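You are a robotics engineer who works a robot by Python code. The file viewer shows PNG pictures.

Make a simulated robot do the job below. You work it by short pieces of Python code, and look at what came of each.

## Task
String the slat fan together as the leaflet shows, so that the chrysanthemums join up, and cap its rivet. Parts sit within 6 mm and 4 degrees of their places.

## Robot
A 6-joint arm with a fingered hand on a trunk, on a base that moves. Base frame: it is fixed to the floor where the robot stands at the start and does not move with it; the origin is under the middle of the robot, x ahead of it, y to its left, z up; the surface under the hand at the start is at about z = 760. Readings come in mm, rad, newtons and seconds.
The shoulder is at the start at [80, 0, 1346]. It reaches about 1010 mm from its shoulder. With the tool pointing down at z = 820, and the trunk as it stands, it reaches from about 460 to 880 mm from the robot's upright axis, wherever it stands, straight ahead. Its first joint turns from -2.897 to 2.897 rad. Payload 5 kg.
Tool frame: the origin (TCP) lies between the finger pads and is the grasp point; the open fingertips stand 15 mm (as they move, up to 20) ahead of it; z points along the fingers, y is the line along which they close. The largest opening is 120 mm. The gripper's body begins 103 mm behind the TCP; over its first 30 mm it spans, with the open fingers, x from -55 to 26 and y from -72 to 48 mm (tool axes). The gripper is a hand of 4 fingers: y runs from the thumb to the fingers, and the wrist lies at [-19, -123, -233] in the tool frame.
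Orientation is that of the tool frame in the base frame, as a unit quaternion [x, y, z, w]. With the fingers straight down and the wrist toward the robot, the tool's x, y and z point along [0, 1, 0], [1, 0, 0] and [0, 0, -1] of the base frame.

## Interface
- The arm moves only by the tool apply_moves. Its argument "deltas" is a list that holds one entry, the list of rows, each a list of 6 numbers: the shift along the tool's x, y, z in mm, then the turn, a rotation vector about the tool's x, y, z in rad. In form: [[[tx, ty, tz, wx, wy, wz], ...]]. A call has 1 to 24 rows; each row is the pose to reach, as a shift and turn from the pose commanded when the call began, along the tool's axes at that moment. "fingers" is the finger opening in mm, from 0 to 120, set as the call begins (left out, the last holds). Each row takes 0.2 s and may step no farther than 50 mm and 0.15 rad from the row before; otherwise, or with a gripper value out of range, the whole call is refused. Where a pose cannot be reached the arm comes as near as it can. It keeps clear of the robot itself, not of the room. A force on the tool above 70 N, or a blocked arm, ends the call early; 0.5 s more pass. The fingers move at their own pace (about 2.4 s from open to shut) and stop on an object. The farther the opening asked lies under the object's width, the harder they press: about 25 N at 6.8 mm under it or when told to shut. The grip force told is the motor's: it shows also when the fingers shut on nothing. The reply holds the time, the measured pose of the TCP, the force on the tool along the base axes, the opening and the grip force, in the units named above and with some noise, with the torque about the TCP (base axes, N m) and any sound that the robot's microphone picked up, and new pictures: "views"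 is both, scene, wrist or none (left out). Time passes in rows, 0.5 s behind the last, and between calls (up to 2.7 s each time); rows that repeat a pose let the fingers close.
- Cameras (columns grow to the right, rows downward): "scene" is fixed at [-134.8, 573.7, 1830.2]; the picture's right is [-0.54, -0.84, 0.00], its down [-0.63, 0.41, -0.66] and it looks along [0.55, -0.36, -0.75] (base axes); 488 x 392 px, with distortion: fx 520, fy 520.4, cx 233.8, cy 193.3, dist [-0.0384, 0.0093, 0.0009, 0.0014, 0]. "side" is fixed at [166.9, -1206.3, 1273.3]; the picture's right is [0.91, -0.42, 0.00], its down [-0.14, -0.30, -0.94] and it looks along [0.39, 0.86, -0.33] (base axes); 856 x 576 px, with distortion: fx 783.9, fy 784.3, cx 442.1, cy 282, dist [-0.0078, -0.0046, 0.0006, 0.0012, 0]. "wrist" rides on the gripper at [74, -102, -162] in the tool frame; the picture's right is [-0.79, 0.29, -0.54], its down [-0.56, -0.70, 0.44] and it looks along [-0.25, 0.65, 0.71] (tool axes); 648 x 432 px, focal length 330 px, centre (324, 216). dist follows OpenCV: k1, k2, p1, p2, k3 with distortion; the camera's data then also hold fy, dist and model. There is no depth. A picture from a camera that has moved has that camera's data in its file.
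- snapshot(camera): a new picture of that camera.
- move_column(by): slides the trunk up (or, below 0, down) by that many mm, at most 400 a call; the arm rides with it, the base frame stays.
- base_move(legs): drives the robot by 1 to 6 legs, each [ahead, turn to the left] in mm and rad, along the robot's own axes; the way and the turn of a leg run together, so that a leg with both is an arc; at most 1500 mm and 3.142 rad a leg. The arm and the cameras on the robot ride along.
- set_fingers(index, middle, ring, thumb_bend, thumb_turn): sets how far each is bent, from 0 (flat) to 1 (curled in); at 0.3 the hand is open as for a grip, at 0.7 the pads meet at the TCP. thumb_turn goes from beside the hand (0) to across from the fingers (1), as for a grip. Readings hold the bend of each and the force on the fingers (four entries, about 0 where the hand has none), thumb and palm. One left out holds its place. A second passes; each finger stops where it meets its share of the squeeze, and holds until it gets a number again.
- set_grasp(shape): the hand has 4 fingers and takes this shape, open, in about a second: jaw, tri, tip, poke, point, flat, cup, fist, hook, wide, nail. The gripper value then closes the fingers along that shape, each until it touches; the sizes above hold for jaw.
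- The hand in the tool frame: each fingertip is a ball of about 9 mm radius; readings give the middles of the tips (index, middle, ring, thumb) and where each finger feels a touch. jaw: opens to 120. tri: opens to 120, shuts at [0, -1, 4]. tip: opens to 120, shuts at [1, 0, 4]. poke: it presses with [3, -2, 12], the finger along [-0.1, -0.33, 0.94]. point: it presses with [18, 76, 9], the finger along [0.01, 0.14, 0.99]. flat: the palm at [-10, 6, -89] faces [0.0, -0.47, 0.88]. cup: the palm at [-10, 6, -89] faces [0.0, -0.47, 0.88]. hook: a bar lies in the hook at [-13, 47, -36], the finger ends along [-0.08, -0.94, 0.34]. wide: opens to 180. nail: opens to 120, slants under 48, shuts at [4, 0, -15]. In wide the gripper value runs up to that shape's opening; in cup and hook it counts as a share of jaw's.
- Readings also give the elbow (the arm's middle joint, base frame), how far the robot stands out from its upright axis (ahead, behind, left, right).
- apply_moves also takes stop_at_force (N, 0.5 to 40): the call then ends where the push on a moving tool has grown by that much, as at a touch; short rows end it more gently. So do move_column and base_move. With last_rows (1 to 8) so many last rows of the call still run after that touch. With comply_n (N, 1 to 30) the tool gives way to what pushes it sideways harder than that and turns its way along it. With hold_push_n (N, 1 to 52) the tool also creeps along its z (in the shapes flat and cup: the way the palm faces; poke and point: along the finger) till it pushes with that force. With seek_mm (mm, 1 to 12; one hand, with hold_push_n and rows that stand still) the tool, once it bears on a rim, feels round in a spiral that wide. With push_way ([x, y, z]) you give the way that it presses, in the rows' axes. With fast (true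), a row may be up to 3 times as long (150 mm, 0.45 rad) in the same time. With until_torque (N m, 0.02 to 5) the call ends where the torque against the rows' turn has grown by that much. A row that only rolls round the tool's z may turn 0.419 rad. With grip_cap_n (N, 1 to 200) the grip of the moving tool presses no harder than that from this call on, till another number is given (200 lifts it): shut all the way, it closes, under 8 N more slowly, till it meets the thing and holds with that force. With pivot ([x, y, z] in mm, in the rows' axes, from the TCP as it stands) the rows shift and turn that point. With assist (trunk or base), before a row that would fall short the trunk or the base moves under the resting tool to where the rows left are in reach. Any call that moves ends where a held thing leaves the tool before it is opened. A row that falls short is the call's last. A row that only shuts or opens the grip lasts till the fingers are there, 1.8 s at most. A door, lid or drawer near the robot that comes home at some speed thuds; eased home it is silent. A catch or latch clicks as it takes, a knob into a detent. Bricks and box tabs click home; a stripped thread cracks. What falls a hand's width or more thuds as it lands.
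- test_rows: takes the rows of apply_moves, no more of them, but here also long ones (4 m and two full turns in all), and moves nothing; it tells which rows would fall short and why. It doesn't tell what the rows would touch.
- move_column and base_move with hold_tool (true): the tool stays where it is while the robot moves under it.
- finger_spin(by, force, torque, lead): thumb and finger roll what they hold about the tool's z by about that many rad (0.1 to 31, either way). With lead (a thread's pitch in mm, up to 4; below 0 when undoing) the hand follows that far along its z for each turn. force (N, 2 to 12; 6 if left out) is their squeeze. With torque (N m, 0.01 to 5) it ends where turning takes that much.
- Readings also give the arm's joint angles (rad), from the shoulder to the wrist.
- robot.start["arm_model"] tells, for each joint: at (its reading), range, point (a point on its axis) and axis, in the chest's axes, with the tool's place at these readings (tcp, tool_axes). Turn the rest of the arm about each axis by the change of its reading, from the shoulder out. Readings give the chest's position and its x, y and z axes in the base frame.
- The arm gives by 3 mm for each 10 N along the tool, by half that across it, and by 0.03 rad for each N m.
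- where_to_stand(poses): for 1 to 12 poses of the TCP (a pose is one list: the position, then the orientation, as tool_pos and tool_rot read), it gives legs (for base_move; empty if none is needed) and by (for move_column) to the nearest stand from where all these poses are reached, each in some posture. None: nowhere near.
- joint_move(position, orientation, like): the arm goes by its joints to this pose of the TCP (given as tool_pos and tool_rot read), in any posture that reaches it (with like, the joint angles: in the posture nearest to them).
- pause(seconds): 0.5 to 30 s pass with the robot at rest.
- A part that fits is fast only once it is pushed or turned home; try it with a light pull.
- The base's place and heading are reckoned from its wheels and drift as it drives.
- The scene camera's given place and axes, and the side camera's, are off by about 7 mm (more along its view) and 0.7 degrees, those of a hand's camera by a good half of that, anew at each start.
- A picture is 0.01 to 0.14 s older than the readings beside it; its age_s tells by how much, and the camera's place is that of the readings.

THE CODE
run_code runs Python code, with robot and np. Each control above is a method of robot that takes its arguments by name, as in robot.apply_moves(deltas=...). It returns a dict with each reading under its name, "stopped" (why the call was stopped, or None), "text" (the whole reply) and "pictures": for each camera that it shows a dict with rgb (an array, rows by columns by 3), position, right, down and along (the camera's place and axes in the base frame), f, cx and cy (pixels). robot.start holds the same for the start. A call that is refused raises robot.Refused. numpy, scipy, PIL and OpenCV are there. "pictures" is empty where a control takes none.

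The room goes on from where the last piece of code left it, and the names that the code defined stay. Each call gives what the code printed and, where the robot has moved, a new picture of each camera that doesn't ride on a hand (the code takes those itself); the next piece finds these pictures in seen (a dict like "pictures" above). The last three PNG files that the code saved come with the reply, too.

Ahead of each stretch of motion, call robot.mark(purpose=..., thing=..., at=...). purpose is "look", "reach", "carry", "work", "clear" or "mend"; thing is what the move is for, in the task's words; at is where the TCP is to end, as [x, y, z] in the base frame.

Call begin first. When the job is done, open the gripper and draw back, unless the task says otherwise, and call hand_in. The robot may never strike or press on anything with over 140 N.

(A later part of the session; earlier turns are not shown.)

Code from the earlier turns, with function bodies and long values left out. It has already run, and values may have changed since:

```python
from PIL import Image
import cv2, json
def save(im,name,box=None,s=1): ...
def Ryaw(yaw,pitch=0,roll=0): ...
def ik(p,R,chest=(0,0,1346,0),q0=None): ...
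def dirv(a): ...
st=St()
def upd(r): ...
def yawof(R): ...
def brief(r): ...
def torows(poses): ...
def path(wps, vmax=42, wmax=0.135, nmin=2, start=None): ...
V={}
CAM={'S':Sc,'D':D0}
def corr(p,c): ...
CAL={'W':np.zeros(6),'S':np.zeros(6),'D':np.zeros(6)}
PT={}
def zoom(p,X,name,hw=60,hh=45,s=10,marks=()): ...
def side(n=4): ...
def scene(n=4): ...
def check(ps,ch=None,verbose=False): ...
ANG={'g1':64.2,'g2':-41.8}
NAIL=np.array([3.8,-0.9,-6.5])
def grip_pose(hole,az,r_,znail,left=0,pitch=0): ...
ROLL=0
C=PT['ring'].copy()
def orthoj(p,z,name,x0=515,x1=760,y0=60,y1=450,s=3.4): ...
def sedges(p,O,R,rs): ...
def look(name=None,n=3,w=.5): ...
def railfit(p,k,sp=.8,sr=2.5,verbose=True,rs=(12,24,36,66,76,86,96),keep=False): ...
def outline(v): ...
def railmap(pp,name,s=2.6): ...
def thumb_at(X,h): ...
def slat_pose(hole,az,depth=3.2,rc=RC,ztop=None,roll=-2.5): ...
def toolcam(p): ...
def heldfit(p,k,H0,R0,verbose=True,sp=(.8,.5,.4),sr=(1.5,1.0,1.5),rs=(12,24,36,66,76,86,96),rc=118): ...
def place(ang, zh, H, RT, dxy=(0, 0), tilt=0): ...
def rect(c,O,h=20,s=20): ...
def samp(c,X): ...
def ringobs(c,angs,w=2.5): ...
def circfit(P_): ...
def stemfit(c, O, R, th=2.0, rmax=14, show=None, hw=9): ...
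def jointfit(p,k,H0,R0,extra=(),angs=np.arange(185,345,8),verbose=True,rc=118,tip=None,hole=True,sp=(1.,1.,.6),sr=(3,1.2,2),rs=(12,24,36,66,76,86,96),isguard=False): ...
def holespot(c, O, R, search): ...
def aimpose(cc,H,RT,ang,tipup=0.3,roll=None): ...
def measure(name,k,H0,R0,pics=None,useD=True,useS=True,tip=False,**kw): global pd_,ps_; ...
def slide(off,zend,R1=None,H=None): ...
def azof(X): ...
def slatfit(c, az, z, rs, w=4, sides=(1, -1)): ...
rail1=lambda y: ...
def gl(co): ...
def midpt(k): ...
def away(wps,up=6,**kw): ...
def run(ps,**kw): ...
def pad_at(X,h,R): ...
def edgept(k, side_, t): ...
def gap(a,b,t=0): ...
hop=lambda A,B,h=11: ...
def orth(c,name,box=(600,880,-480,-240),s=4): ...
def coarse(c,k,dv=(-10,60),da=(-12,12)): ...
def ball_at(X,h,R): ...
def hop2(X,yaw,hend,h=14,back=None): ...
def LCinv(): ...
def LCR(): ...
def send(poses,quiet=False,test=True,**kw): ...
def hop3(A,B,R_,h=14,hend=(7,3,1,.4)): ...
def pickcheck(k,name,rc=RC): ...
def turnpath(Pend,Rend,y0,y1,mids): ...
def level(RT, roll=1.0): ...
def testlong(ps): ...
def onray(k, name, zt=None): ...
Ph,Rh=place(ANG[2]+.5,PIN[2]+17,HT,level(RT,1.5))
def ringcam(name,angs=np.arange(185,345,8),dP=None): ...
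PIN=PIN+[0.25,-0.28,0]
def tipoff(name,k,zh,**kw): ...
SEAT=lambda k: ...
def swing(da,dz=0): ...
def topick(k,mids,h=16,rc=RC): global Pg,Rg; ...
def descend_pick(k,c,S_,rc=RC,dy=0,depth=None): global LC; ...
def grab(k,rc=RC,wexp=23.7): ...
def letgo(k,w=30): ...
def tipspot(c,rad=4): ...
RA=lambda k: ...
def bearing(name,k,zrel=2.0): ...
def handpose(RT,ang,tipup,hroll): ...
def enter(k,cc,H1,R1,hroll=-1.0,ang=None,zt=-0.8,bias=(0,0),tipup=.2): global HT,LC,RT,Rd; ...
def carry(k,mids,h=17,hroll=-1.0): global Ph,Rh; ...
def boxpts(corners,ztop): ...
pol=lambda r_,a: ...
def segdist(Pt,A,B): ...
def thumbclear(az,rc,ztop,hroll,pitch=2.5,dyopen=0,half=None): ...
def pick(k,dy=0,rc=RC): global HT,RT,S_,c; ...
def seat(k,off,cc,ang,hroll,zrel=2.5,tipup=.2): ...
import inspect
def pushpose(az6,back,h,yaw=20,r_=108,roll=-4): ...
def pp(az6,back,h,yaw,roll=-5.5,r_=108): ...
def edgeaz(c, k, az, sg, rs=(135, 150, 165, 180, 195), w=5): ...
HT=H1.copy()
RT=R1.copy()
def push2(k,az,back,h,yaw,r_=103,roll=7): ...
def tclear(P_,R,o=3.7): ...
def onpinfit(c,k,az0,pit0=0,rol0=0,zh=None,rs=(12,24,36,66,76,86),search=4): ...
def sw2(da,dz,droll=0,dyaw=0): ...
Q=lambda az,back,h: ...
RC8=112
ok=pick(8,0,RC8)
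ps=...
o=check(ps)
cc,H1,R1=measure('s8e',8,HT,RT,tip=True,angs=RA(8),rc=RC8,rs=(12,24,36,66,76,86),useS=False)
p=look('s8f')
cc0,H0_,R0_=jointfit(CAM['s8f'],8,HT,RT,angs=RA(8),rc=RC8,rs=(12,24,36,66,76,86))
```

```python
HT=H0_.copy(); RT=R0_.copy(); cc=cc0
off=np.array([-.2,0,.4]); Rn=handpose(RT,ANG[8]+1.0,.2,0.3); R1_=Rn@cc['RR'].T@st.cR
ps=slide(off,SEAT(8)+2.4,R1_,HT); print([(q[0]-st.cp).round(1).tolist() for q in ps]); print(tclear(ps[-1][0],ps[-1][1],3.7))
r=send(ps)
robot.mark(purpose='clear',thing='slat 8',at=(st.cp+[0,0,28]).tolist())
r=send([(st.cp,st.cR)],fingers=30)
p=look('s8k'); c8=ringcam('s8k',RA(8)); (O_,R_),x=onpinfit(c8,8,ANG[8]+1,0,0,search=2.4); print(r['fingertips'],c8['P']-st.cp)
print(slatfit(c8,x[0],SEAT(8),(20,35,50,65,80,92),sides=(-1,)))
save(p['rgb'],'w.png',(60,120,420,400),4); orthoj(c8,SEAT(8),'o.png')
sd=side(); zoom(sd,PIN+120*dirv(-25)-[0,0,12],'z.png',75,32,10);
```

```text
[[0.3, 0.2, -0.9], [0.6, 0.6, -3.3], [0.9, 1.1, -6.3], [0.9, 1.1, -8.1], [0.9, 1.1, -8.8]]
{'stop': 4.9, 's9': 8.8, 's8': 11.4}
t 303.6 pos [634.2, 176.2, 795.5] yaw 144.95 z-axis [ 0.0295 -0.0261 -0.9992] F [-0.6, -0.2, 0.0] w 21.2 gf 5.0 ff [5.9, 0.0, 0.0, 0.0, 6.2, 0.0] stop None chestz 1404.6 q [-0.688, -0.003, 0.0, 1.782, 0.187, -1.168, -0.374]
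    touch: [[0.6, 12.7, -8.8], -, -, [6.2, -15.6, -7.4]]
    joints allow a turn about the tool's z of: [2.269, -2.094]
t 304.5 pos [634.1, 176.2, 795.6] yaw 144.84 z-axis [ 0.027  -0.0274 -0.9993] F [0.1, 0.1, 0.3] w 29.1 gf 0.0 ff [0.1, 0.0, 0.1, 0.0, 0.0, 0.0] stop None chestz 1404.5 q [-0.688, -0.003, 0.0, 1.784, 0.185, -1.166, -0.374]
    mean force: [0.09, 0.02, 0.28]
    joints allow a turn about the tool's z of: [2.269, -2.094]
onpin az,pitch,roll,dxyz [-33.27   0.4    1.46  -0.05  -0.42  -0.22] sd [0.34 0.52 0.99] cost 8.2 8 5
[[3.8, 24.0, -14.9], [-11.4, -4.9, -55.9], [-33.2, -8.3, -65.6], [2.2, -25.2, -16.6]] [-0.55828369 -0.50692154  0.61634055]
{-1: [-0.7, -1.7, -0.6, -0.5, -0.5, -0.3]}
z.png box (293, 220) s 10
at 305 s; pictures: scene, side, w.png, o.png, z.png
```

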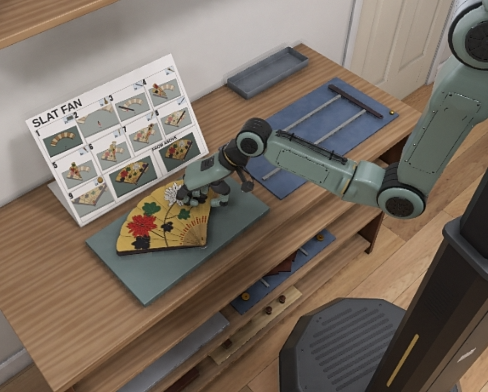

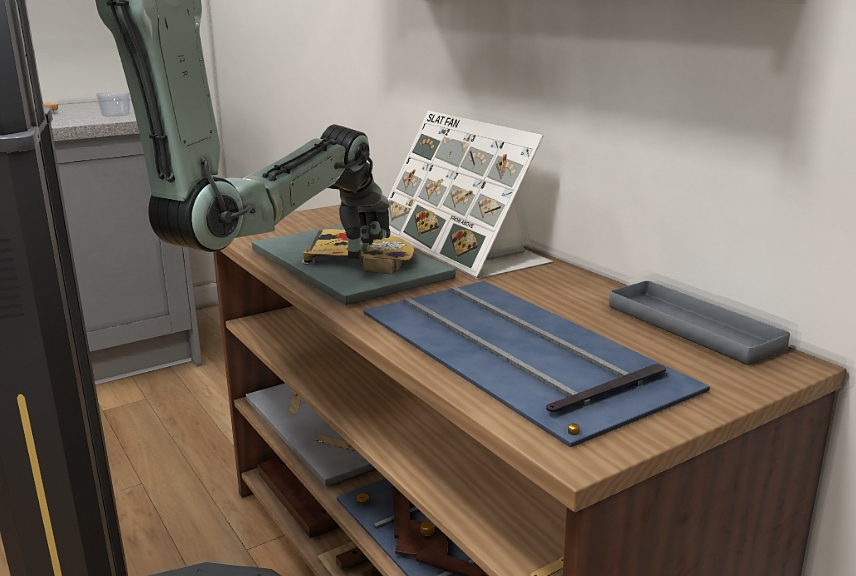

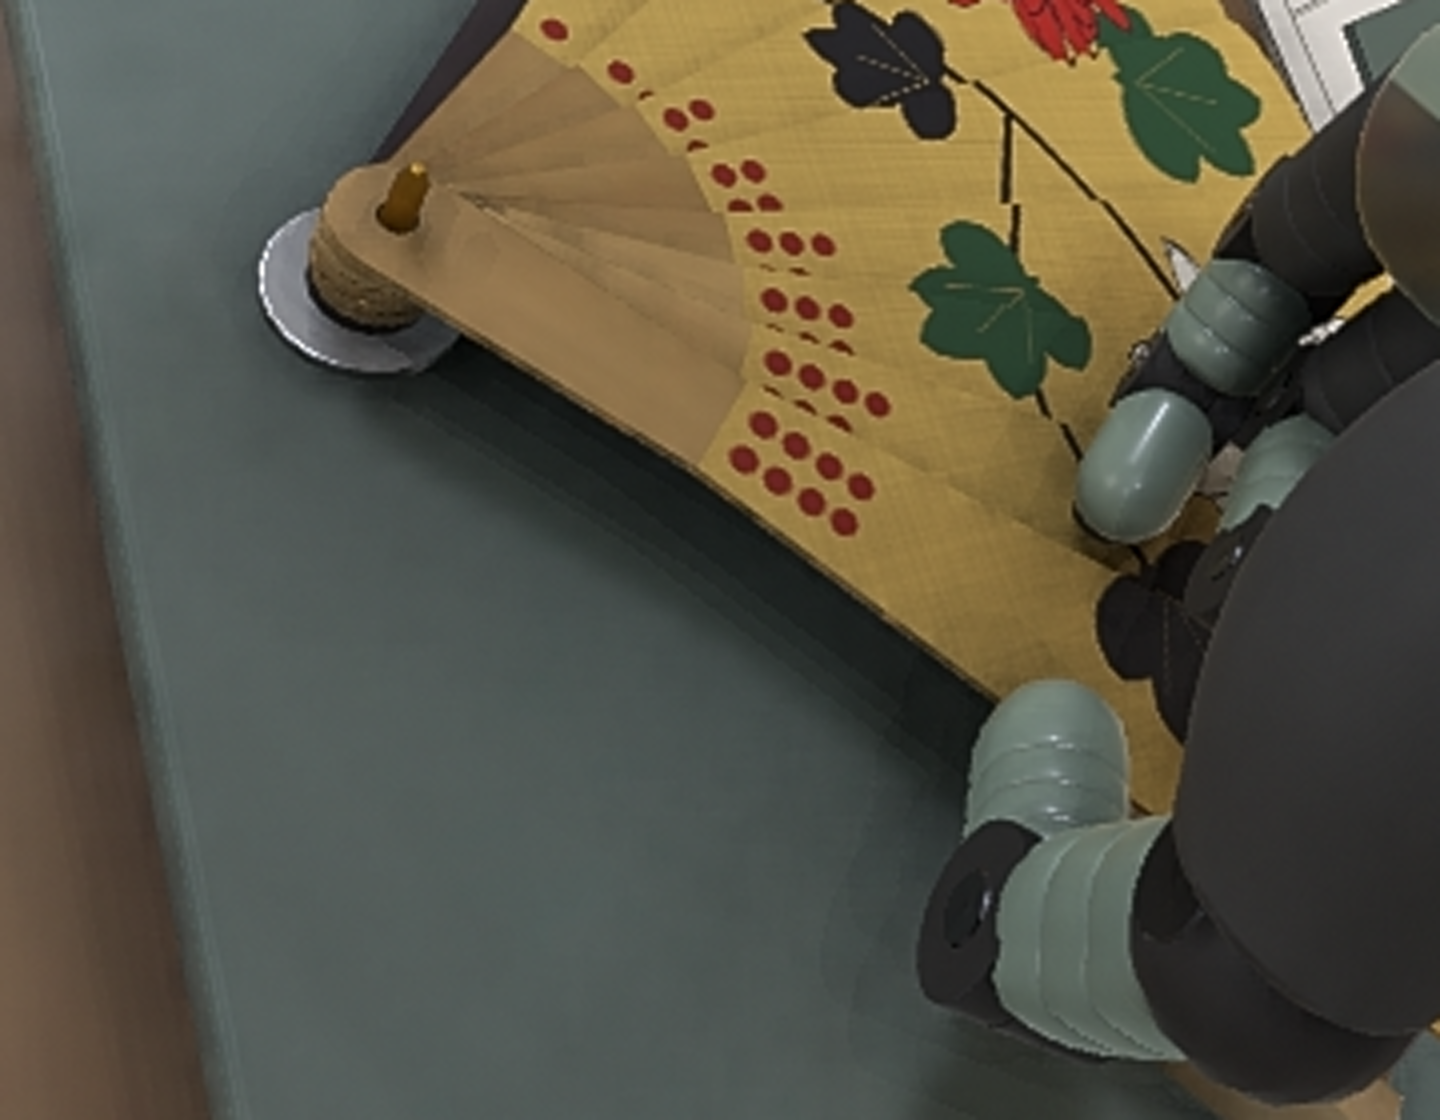

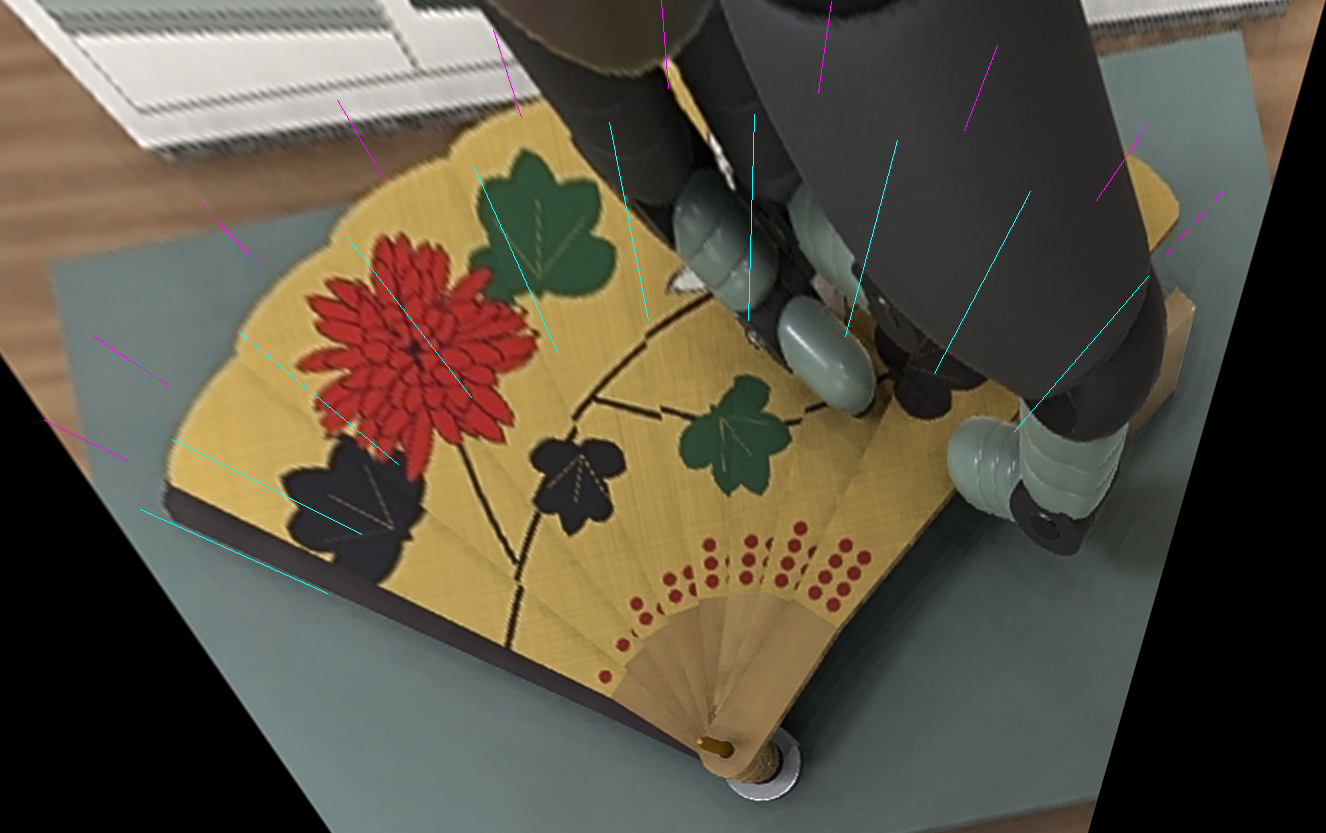

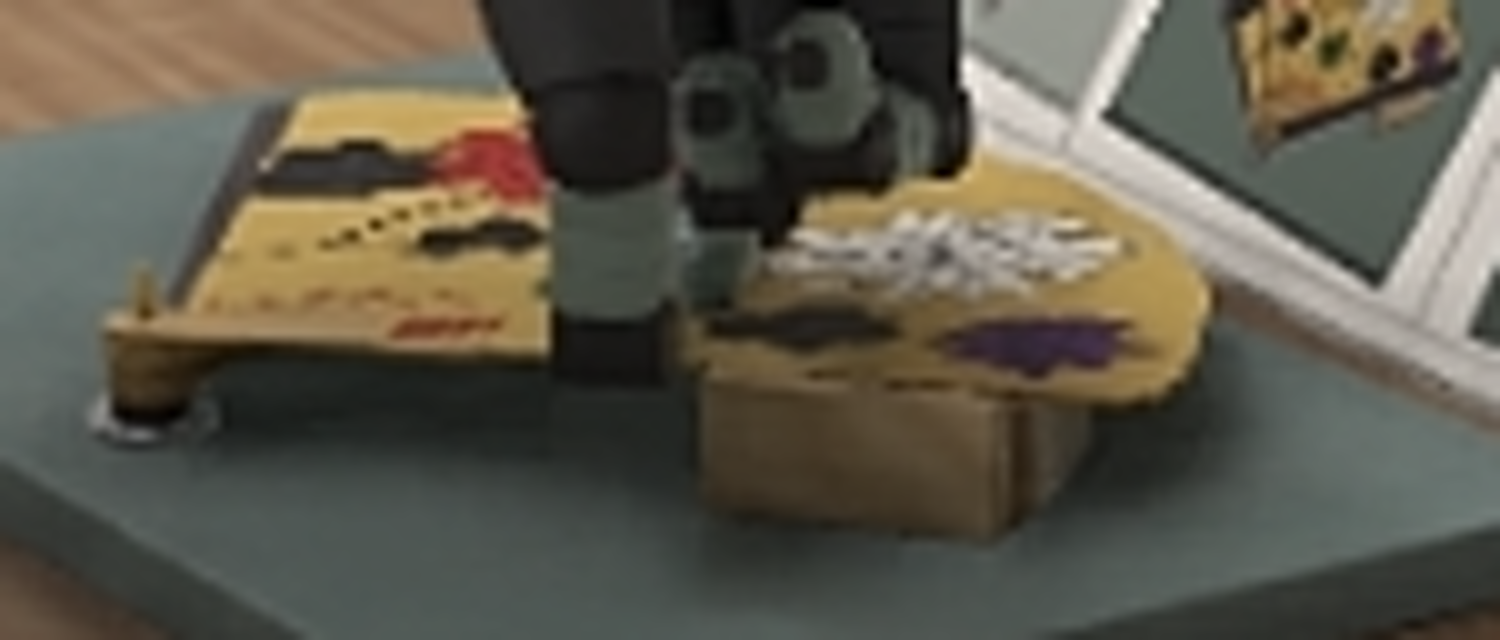

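```python
def tab(name,P_,R,q0,zs=(1250,1280,1310,1340,1370,1405)):
    print(name,np.round(P_,1),'yaw %.0f'%(yawof(R)%360))
    for z in zs:
        q,e=ik(P_,R,(183.3,-142.9,z,-0.0715),q0=np.array(q0,float)); print('   ',z,q.round(2),'%.1f'%e)
G2=np.array([662.1,-462,780.1]); AZ2=9.05
for ro in (-2,-6):
    Pg=G2+105*dirv(AZ2)-[0,0,11]; tab('g2 pick roll %d'%ro,Pg,Ryaw(189,0,ro),[.6,.7,.6,.4,-1.9,-2.2])
tab('g2 lifted',Pg+[0,0,30],Ryaw(189,0,-2),[.6,.7,.6,.4,-1.9,-2.2])
tab('g2 pick r=95',G2+95*dirv(AZ2)-[0,0,11],Ryaw(189,0,-2),[.6,.7,.6,.4,-1.9,-2.2])
tab('g2 place',np.r_[(PIN+105*dirv(-41.5))[:2],800],Ryaw(137,0,0),[-.7,0,1.8,.2,-1.2,-.3])
```

```text
g2 pick roll -2 [ 765.8 -445.5  769.1] yaw 189
    1250 [ 0.59  0.98  0.53  0.49 -2.01 -2.29] 5.5
    1280 [ 0.59  0.96  0.49  0.48 -1.94 -2.33] 0.0
    1310 [ 0.59  1.05  0.21  0.45 -1.76 -2.42] 2.7
    1340 [ 0.59  1.01  0.21  0.45 -1.7  -2.44] 10.5
    1370 [ 0.59  0.98  0.21  0.45 -1.63 -2.46] 18.9
    1405 [ 0.59  0.94  0.21  0.44 -1.55 -2.48] 29.5
g2 pick roll -6 [ 765.8 -445.5  769.1] yaw 189
    1250 [ 0.61  1.02  0.42  0.52 -1.99 -2.33] 0.0
    1280 [ 0.61  1.08  0.21  0.5  -1.84 -2.41] 4.2
    1310 [ 0.61  1.05  0.21  0.49 -1.78 -2.43] 11.5
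    1340 [ 0.61  1.01  0.21  0.48 -1.72 -2.45] 19.3
    1370 [ 0.61  0.97  0.21  0.48 -1.65 -2.47] 27.8
    1405 [ 0.6   0.93  0.21  0.48 -1.58 -2.5 ] 38.4
g2 lifted [ 765.8 -445.5  799.1] yaw 189
    1250 [ 0.59  1.08  0.39  0.49 -2.01 -2.3 ] 15.4
    1280 [ 0.59  0.98  0.53  0.49 -2.01 -2.29] 5.5
    1310 [ 0.59  0.96  0.49  0.48 -1.94 -2.33] 0.0
    1340 [ 0.59  1.05  0.21  0.45 -1.76 -2.42] 2.7
    1370 [ 0.59  1.01  0.21  0.45 -1.7  -2.44] 10.5
    1405 [ 0.59  0.97  0.21  0.44 -1.62 -2.46] 20.4
g2 pick r=95 [ 755.9 -447.1  769.1] yaw 189
    1250 [ 0.6   0.99  0.49  0.49 -2.01 -2.31] 10.7
    1280 [ 0.6   0.91  0.59  0.48 -1.99 -2.31] 0.0
    1310 [ 0.6   0.99  0.34  0.46 -1.84 -2.4 ] 0.0
    1340 [ 0.6   1.01  0.21  0.44 -1.71 -2.45] 6.8
    1370 [ 0.6   0.97  0.21  0.44 -1.65 -2.47] 15.3
    1405 [ 0.6   0.93  0.21  0.44 -1.57 -2.49] 25.9
g2 place [618.7 167.3 800. ] yaw 137
    1250 [-0.71  0.08  2.18  0.11 -1.62 -0.14] 0.0
    1280 [-0.71  0.04  2.13  0.11 -1.53 -0.15] 0.0
    1310 [-0.71  0.    2.07  0.11 -1.44 -0.16] 0.0
    1340 [-0.71 -0.02  2.01  0.11 -1.35 -0.17] 0.0
    1370 [-0.71 -0.04  1.94  0.11 -1.26 -0.18] 0.0
    1405 [-0.71 -0.05  1.85  0.12 -1.16 -0.19] 0.0
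at 305 s; pictures: none, as the robot has not moved
```

```python
print(list(V.keys()))
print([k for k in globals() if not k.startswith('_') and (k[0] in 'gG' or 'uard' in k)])
ks=[k for k in V if k.startswith('g')]; print(ks)
for k in ks:
    p=V[k]; print(k,np.round(p.get('tp',[0,0,0]),1),yawof(p['tR']) if 'tR' in p else None, np.degrees(np.arcsin(p['tR'][2,:2])).round(1) if 'tR' in p else None)
```

```text
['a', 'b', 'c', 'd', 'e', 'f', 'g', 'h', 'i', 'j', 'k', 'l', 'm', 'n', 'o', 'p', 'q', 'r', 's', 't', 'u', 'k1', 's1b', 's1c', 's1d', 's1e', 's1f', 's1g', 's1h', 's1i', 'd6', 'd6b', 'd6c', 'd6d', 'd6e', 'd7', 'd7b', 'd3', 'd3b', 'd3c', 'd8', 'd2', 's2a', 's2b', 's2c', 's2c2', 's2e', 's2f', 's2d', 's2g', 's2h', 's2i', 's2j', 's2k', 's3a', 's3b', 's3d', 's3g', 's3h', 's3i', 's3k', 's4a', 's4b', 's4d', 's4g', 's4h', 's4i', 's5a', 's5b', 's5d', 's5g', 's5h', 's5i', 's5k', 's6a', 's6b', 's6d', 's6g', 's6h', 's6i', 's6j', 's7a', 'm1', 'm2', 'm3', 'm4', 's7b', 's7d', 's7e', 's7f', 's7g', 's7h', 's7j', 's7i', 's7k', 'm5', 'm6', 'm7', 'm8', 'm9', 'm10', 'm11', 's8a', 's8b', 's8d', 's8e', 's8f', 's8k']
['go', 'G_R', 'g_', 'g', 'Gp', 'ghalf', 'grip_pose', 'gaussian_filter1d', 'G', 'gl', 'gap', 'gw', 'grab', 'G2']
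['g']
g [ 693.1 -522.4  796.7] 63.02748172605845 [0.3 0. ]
at 305 s; pictures: none, as the robot has not moved
```

```python
ks=list('abcdefghijklmnopqrstu')+['k1']
ims=[]
for k in ks:
    p=V[k]; print(k,np.round(p['tp'],1),'yaw %.1f'%yawof(p['tR']),np.degrees(np.arcsin(p['tR'][2,:2])).round(1))
    im=cv2.resize(p['rgb'],(324,216),interpolation=cv2.INTER_AREA).copy(); cv2.putText(im,k,(5,20),0,.7,(255,255,0),2); ims.append(im)
while len(ims)%5: ims.append(np.zeros_like(ims[0]))
Image.fromarray(np.vstack([np.hstack(ims[i:i+5]) for i in range(0,len(ims),5)])).save('z.png')
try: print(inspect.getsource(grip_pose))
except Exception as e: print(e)
```

```text
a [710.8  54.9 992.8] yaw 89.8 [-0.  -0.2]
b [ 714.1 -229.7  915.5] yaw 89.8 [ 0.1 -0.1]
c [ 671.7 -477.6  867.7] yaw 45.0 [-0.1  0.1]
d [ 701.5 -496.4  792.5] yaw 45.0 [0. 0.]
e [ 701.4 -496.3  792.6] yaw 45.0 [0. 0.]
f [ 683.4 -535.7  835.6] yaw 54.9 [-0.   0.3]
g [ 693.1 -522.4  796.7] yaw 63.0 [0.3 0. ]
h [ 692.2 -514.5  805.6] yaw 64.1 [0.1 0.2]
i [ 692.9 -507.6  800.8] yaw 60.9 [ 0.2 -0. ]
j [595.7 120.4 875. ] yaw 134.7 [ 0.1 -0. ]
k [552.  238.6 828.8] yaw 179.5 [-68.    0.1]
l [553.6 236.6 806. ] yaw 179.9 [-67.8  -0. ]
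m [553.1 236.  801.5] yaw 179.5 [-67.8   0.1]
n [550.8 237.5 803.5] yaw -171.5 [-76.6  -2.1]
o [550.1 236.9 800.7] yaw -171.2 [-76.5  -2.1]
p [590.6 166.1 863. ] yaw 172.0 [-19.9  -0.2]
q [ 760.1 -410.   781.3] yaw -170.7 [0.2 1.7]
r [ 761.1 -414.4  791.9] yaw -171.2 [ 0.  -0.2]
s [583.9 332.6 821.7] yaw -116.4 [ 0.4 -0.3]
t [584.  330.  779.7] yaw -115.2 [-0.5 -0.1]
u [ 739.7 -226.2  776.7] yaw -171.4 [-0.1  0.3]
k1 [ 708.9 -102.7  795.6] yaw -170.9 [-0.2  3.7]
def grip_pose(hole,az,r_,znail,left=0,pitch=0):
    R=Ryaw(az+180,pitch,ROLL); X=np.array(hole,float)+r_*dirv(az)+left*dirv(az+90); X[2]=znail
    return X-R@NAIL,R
at 305 s; pictures: z.png
```

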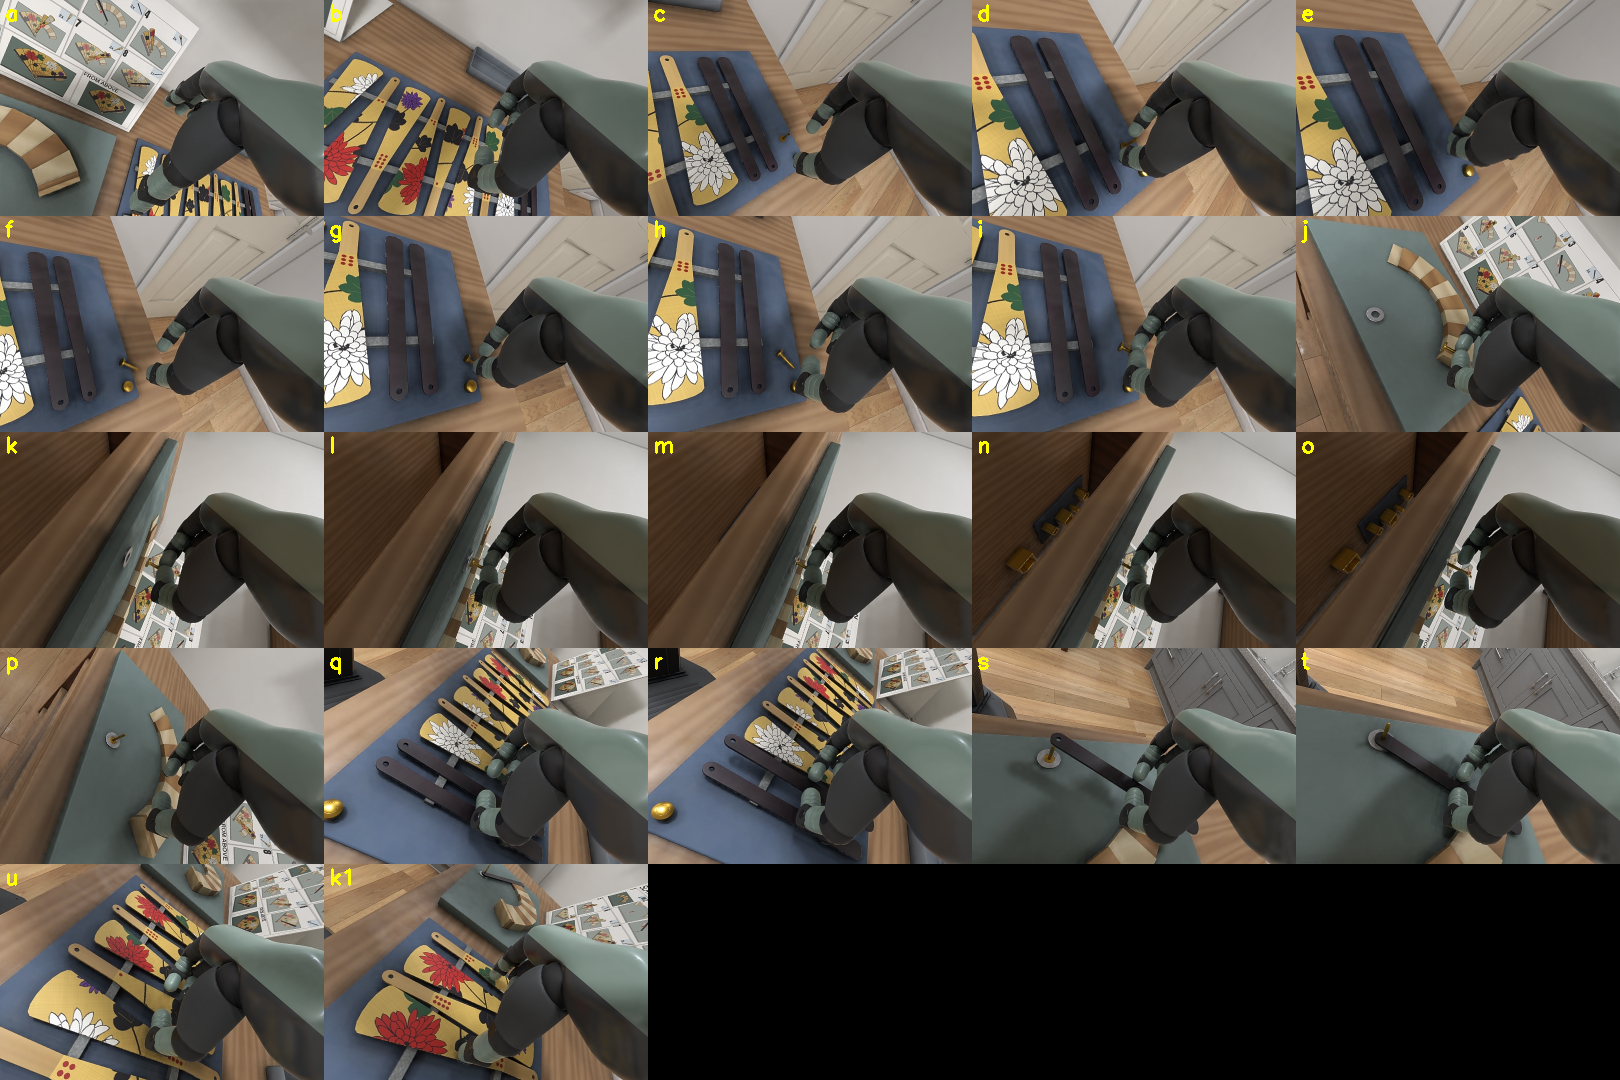

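```python
ims=[]
for k in ('f','g','q','r'):
    p=corr(V[k],CAL['W']); ims.append(zoom(p,PT['cap']-[0,0,4],None,30,30,8))
a=np.hstack(ims)
p=V['a']; b=cv2.resize(p['rgb'][:270,:400],None,fx=4.8,fy=4.8,interpolation=cv2.INTER_CUBIC)
Image.fromarray(a).save('z.png'); Image.fromarray(b).save('o.png')
Image.fromarray(np.hstack([cv2.resize(V[k]['rgb'][100:400,80:400],None,fx=3,fy=3,interpolation=cv2.INTER_CUBIC) for k in 'rs'])).save('w.png')
print(NAIL,ROLL)
```

```text
[ 3.8 -0.9 -6.5] 0
at 305 s; pictures: z.png, o.png, w.png
```

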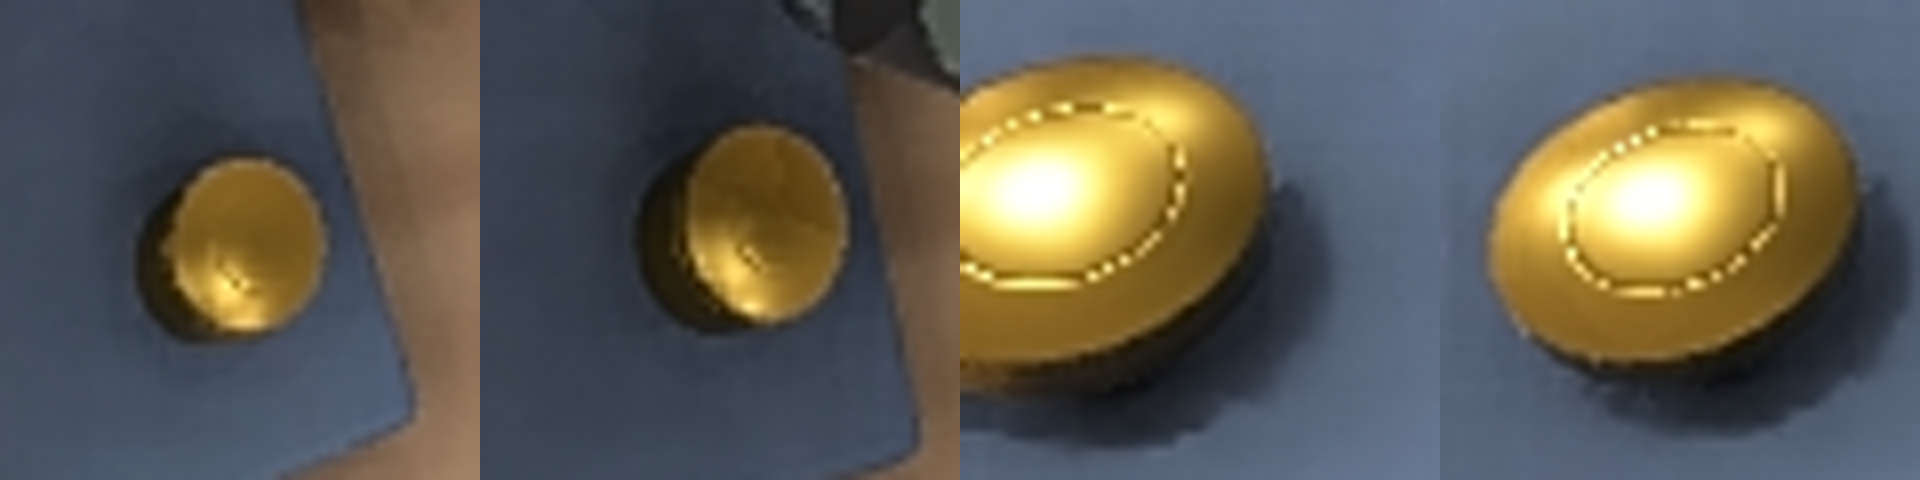

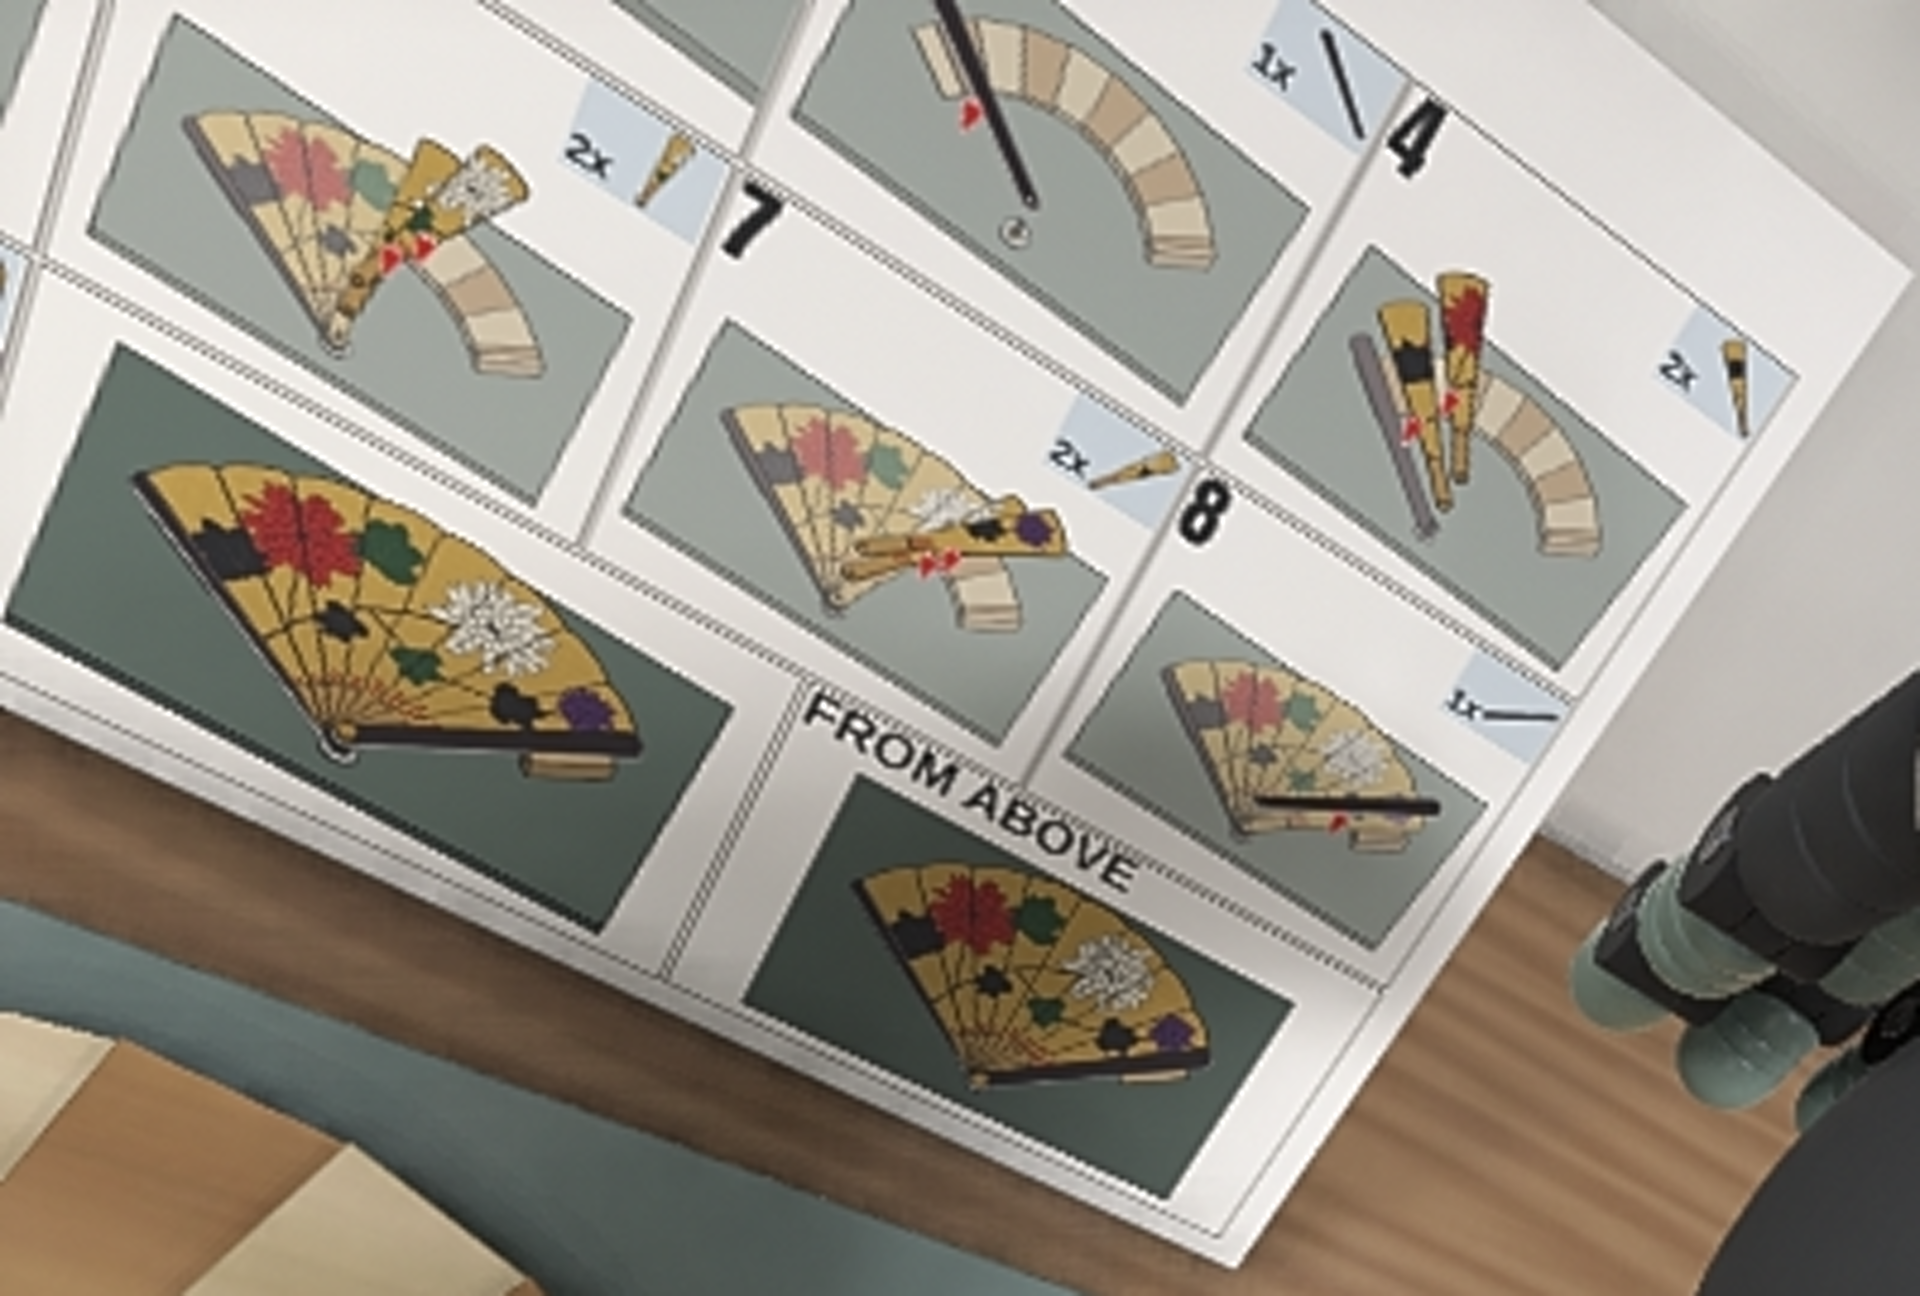

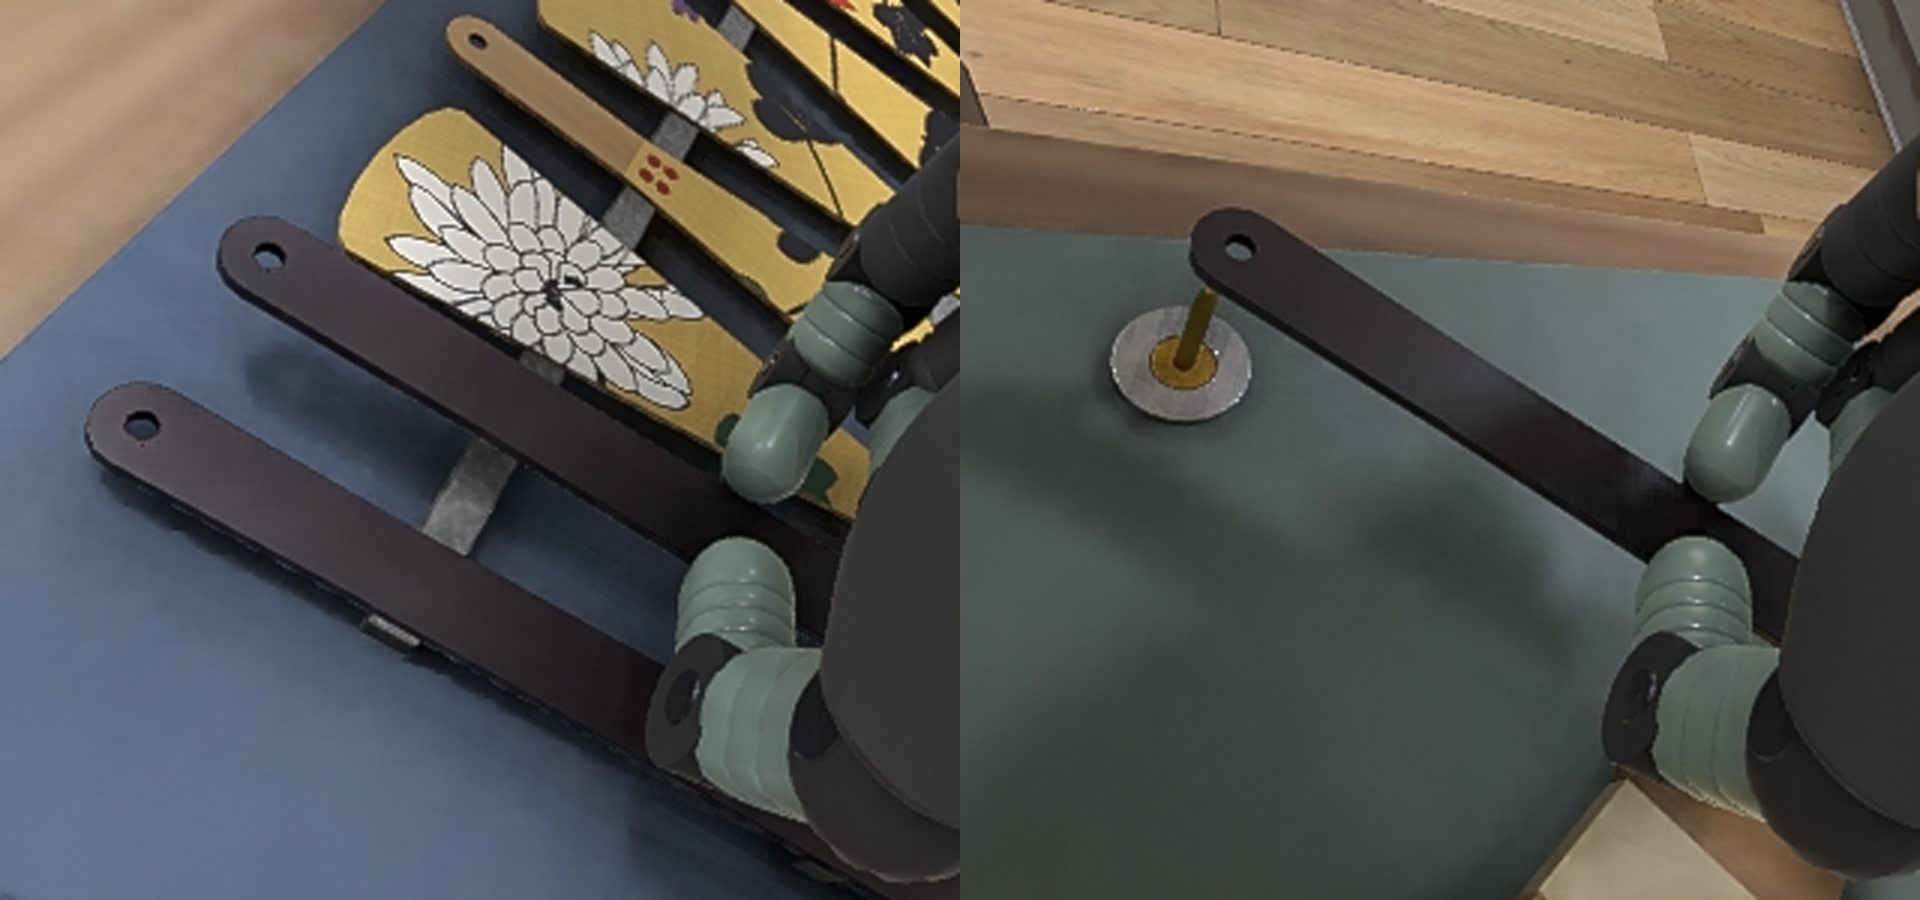

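```python
RG=103
Pg,Rg=grip_pose(G2,AZ2,RG,G2[2]-5.5,left=0.6); print(Pg)
for z in (1285,1295,1305):
    print(z,[ (ik(Pg+[0,0,h],Rg,(183.3,-142.9,z,-0.0715),q0=np.array([.6,.9,.5,.4,-1.9,-2.3]))[0][[2,4]].round(2).tolist(), round(ik(Pg+[0,0,h],Rg,(183.3,-142.9,z,-0.0715),q0=np.array([.6,.9,.5,.4,-1.9,-2.3]))[1],1)) for h in (-2,0,8,14,20)])
```

```text
[ 767.33455034 -443.7194252   768.1       ]
1285 [([0.56, -1.94], np.float64(0.0)), ([0.57, -1.95], np.float64(0.0)), ([0.61, -1.98], np.float64(0.0)), ([0.64, -2.0], np.float64(0.0)), ([0.64, -2.01], np.float64(1.3))]
1295 [([0.49, -1.89], np.float64(0.0)), ([0.5, -1.9], np.float64(0.0)), ([0.56, -1.94], np.float64(0.0)), ([0.59, -1.96], np.float64(0.0)), ([0.62, -1.98], np.float64(0.0))]
1305 [([0.4, -1.84], np.float64(0.0)), ([0.42, -1.85], np.float64(0.0)), ([0.49, -1.89], np.float64(0.0)), ([0.53, -1.92], np.float64(0.0)), ([0.57, -1.95], np.float64(0.0))]
at 305 s; pictures: none, as the robot has not moved
```

```python
DZ=107
s0=(st.cp+st.cR@[0,-.8,0]+[0,0,2.5],st.cR.copy()); s1=(st.cp+st.cR@[0,-1,0]+[0,0,9],st.cR.copy())
Ph=Pg+[0,0,14+DZ]
for y1,y2,r1,r2 in ((145,160,-2,-5),(145,165,-5,-7),(140,155,-3,-5),(150,170,-8,-9)):
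    wps=[(s1[0]+[4,-10,22],Ryaw(145,0,0)),(np.array([690,-80,852.]),Ryaw(y1,0,r1)),(np.array([745,-320,878.]),Ryaw(y2,0,r2)),(Ph,Rg)]
    ps=[s0,s1]+path(wps,start=s1,vmax=46,wmax=.143); print(y1,y2,r1,r2,len(ps),end=' '); o=check(ps); print(o[:,4].round(2)); print(robot.test_rows(deltas=[torows(ps[:24])])['text'][:200])
```

```text
145 160 -2 -5 19 max err 0.0 qmin [-0.69 -0.05  0.56  0.19 -2.01 -2.31] qmax [ 0.58  0.92  1.97  0.76 -1.17 -0.37]
[-1.17 -1.19 -1.24 -1.3  -1.35 -1.4  -1.45 -1.51 -1.58 -1.66 -1.74 -1.81
 -1.86 -1.91 -1.96 -2.   -2.01 -1.98 -1.95]
every row is in reach
fingertips at the last pose, as now bent (base frame): [[759.0, -422.0, 906.0], [779.0, -448.0, 947.0], [801.0, -448.0, 957.0], [769.0, -470.0, 908.0]]
145 165 -5 -7 19 max err 2.2 qmin [-0.69 -0.06  0.56  0.19 -2.01 -2.31] qmax [ 0.58  0.92  1.97  0.8  -1.17 -0.37]
[-1.17 -1.19 -1.24 -1.29 -1.33 -1.37 -1.42 -1.47 -1.53 -1.63 -1.72 -1.8
 -1.87 -1.92 -1.97 -2.01 -2.01 -1.98 -1.95]
would fall short: row 17, 18 (row 17: joint 5 at its end (1 is at the shoulder); short by 38.0 mm and 0.14 rad; another posture of the arm reaches the last pose; with assist the robot looks for a plac
140 155 -3 -5 20 max err 0.0 qmin [-0.69 -0.07  0.56  0.19 -1.99 -2.31] qmax [ 0.58  0.92  1.98  0.76 -1.17 -0.37]
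[-1.17 -1.19 -1.24 -1.29 -1.33 -1.37 -1.41 -1.46 -1.51 -1.59 -1.67 -1.74
 -1.8  -1.85 -1.9  -1.96 -1.99 -1.99 -1.97 -1.95]
every row is in reach
fingertips at the last pose, as now bent (base frame): [[759.0, -422.0, 906.0], [779.0, -448.0, 947.0], [801.0, -448.0, 957.0], [769.0, -470.0, 908.0]]
150 170 -8 -9 18 max err 5.0 qmin [-0.69 -0.06  0.56  0.19 -2.01 -2.31] qmax [ 0.58  0.92  1.95  0.83 -1.17 -0.37]
[-1.17 -1.19 -1.25 -1.29 -1.33 -1.38 -1.44 -1.51 -1.58 -1.7  -1.79 -1.87
 -1.94 -1.99 -2.01 -2.01 -1.99 -1.95]
would fall short: row 15, 16, 17, 18 (row 15: joint 5 at its end (1 is at the shoulder); short by 17.0 mm and 0.035 rad; another posture of the arm reaches the last pose; with assist the robot looks f
at 305 s; pictures: scene, side
```

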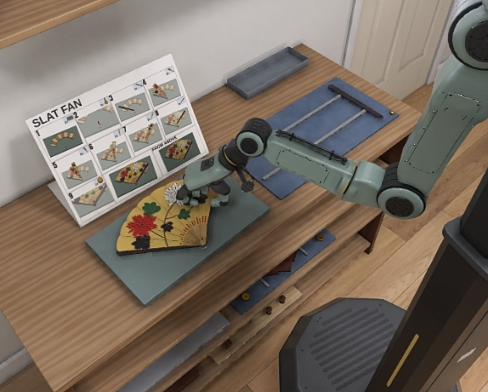

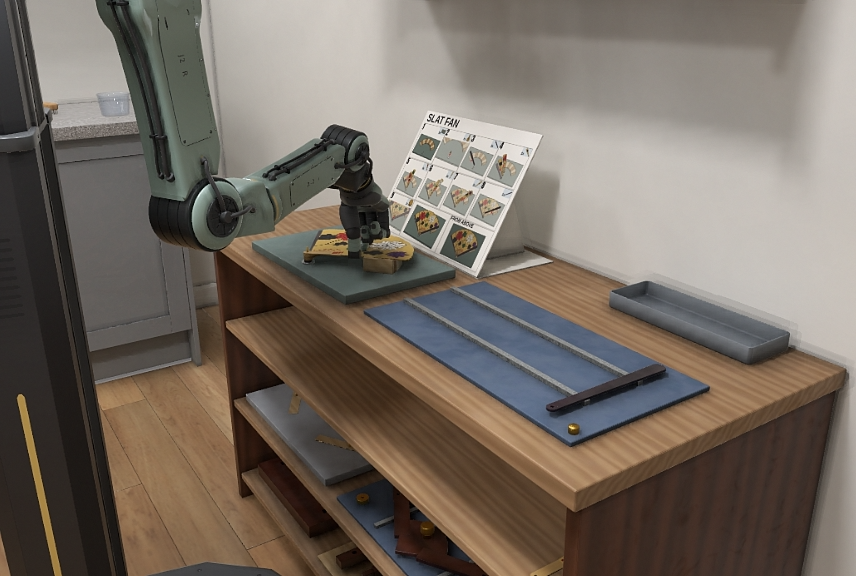

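```python
best=[]
for y2 in (152,160):
  for z2 in (845,860):
    for x2 in (755,770):
      wps=[(s1[0]+[4,-10,22],Ryaw(145,0,0)),(np.array([700,-80,838.]),Ryaw(146,0,-1)),(np.array([x2,-335,z2*1.]),Ryaw(y2,0,-3)),(Ph,Rg)]
      ps=[s0,s1]+path(wps,start=s1,vmax=46,wmax=.143); o=check(ps); best.append((o[:,4].min(),len(ps),y2,z2,x2,ps))
for b in best: print(round(b[0],3),b[1:5])
```

```text
max err 0.0 qmin [-0.69 -0.03  0.56  0.19 -1.95 -2.31] qmax [ 0.59  0.92  1.92  0.71 -1.17 -0.37]
max err 0.0 qmin [-0.69 -0.04  0.56  0.19 -1.95 -2.31] qmax [ 0.59  0.92  1.93  0.71 -1.17 -0.37]
max err 0.0 qmin [-0.69 -0.03  0.56  0.19 -1.96 -2.31] qmax [ 0.59  0.92  1.92  0.71 -1.17 -0.37]
max err 0.0 qmin [-0.69 -0.04  0.56  0.19 -1.95 -2.31] qmax [ 0.59  0.92  1.92  0.71 -1.17 -0.37]
max err 0.0 qmin [-0.69 -0.03  0.56  0.19 -1.95 -2.31] qmax [ 0.58  0.92  1.92  0.71 -1.17 -0.37]
max err 0.0 qmin [-0.69 -0.04  0.56  0.19 -1.95 -2.31] qmax [ 0.58  0.92  1.93  0.7  -1.17 -0.37]
max err 0.0 qmin [-0.69 -0.03  0.56  0.19 -1.97 -2.31] qmax [ 0.58  0.92  1.92  0.71 -1.17 -0.37]
max err 0.0 qmin [-0.69 -0.04  0.56  0.19 -1.96 -2.31] qmax [ 0.58  0.92  1.92  0.71 -1.17 -0.37]
-1.945 (20, 152, 845, 755)
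-1.945 (21, 152, 845, 770)
-1.956 (20, 152, 860, 755)
-1.95 (21, 152, 860, 770)
-1.952 (19, 160, 845, 755)
-1.946 (20, 160, 845, 770)
-1.968 (19, 160, 860, 755)
-1.956 (20, 160, 860, 770)
at 305 s; pictures: none, as the robot has not moved
```

```python
ps=[b for b in best if b[2:5]==(160,845,755)][0][5]
robot.mark(purpose='reach',thing='second guard',at=Pg.tolist())
r=run(ps)
assert not r['stopped'] and np.linalg.norm(st.p-Ph)<5, 'not there'
z0=r['chest position'][2]
r=upd(robot.move_column(by=-DZ)); brief(r); st.cp=st.cp+[0,0,r['chest position'][2]-z0]; print(st.cp,st.p-st.cp)
p=look('g2a'); save(p['rgb'],'w.png',None,2)
zoom(scene(),C+100*dirv(10),'z.png',70,55,9);
```

```text
t 308.8 pos [768.2, -445.7, 891.4] yaw -171.05 z-axis [ 0.  0. -1.] F [0.6, -1.1, 0.7] w 29.7 gf 0.1 ff [0.1, 0.0, 0.1, 0.0, 0.1, 0.0] stop None chestz 1404.5 q [0.583, 0.922, 0.0, 0.569, 0.463, -1.951, -2.311]
    joints allow a turn about the tool's z of: [4.014, -0.175]
t 310.6 pos [766.1, -446.4, 785.7] yaw -171.17 z-axis [ 2.e-04 -2.e-03 -1.e+00] F [-0.5, 0.7, 0.2] w 29.7 gf 0.0 ff [0.1, 0.1, 0.0, 0.1, 0.0, 0.1] stop None chestz 1298.4 q [0.585, 0.923, 0.0, 0.567, 0.461, -1.948, -2.311]
[ 767.33455034 -443.7194252   783.        ] [-1.23455034 -2.6805748   2.7       ]
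z.png box (107, 165) s 9
at 311 s; pictures: scene, side, w.png, z.png
```

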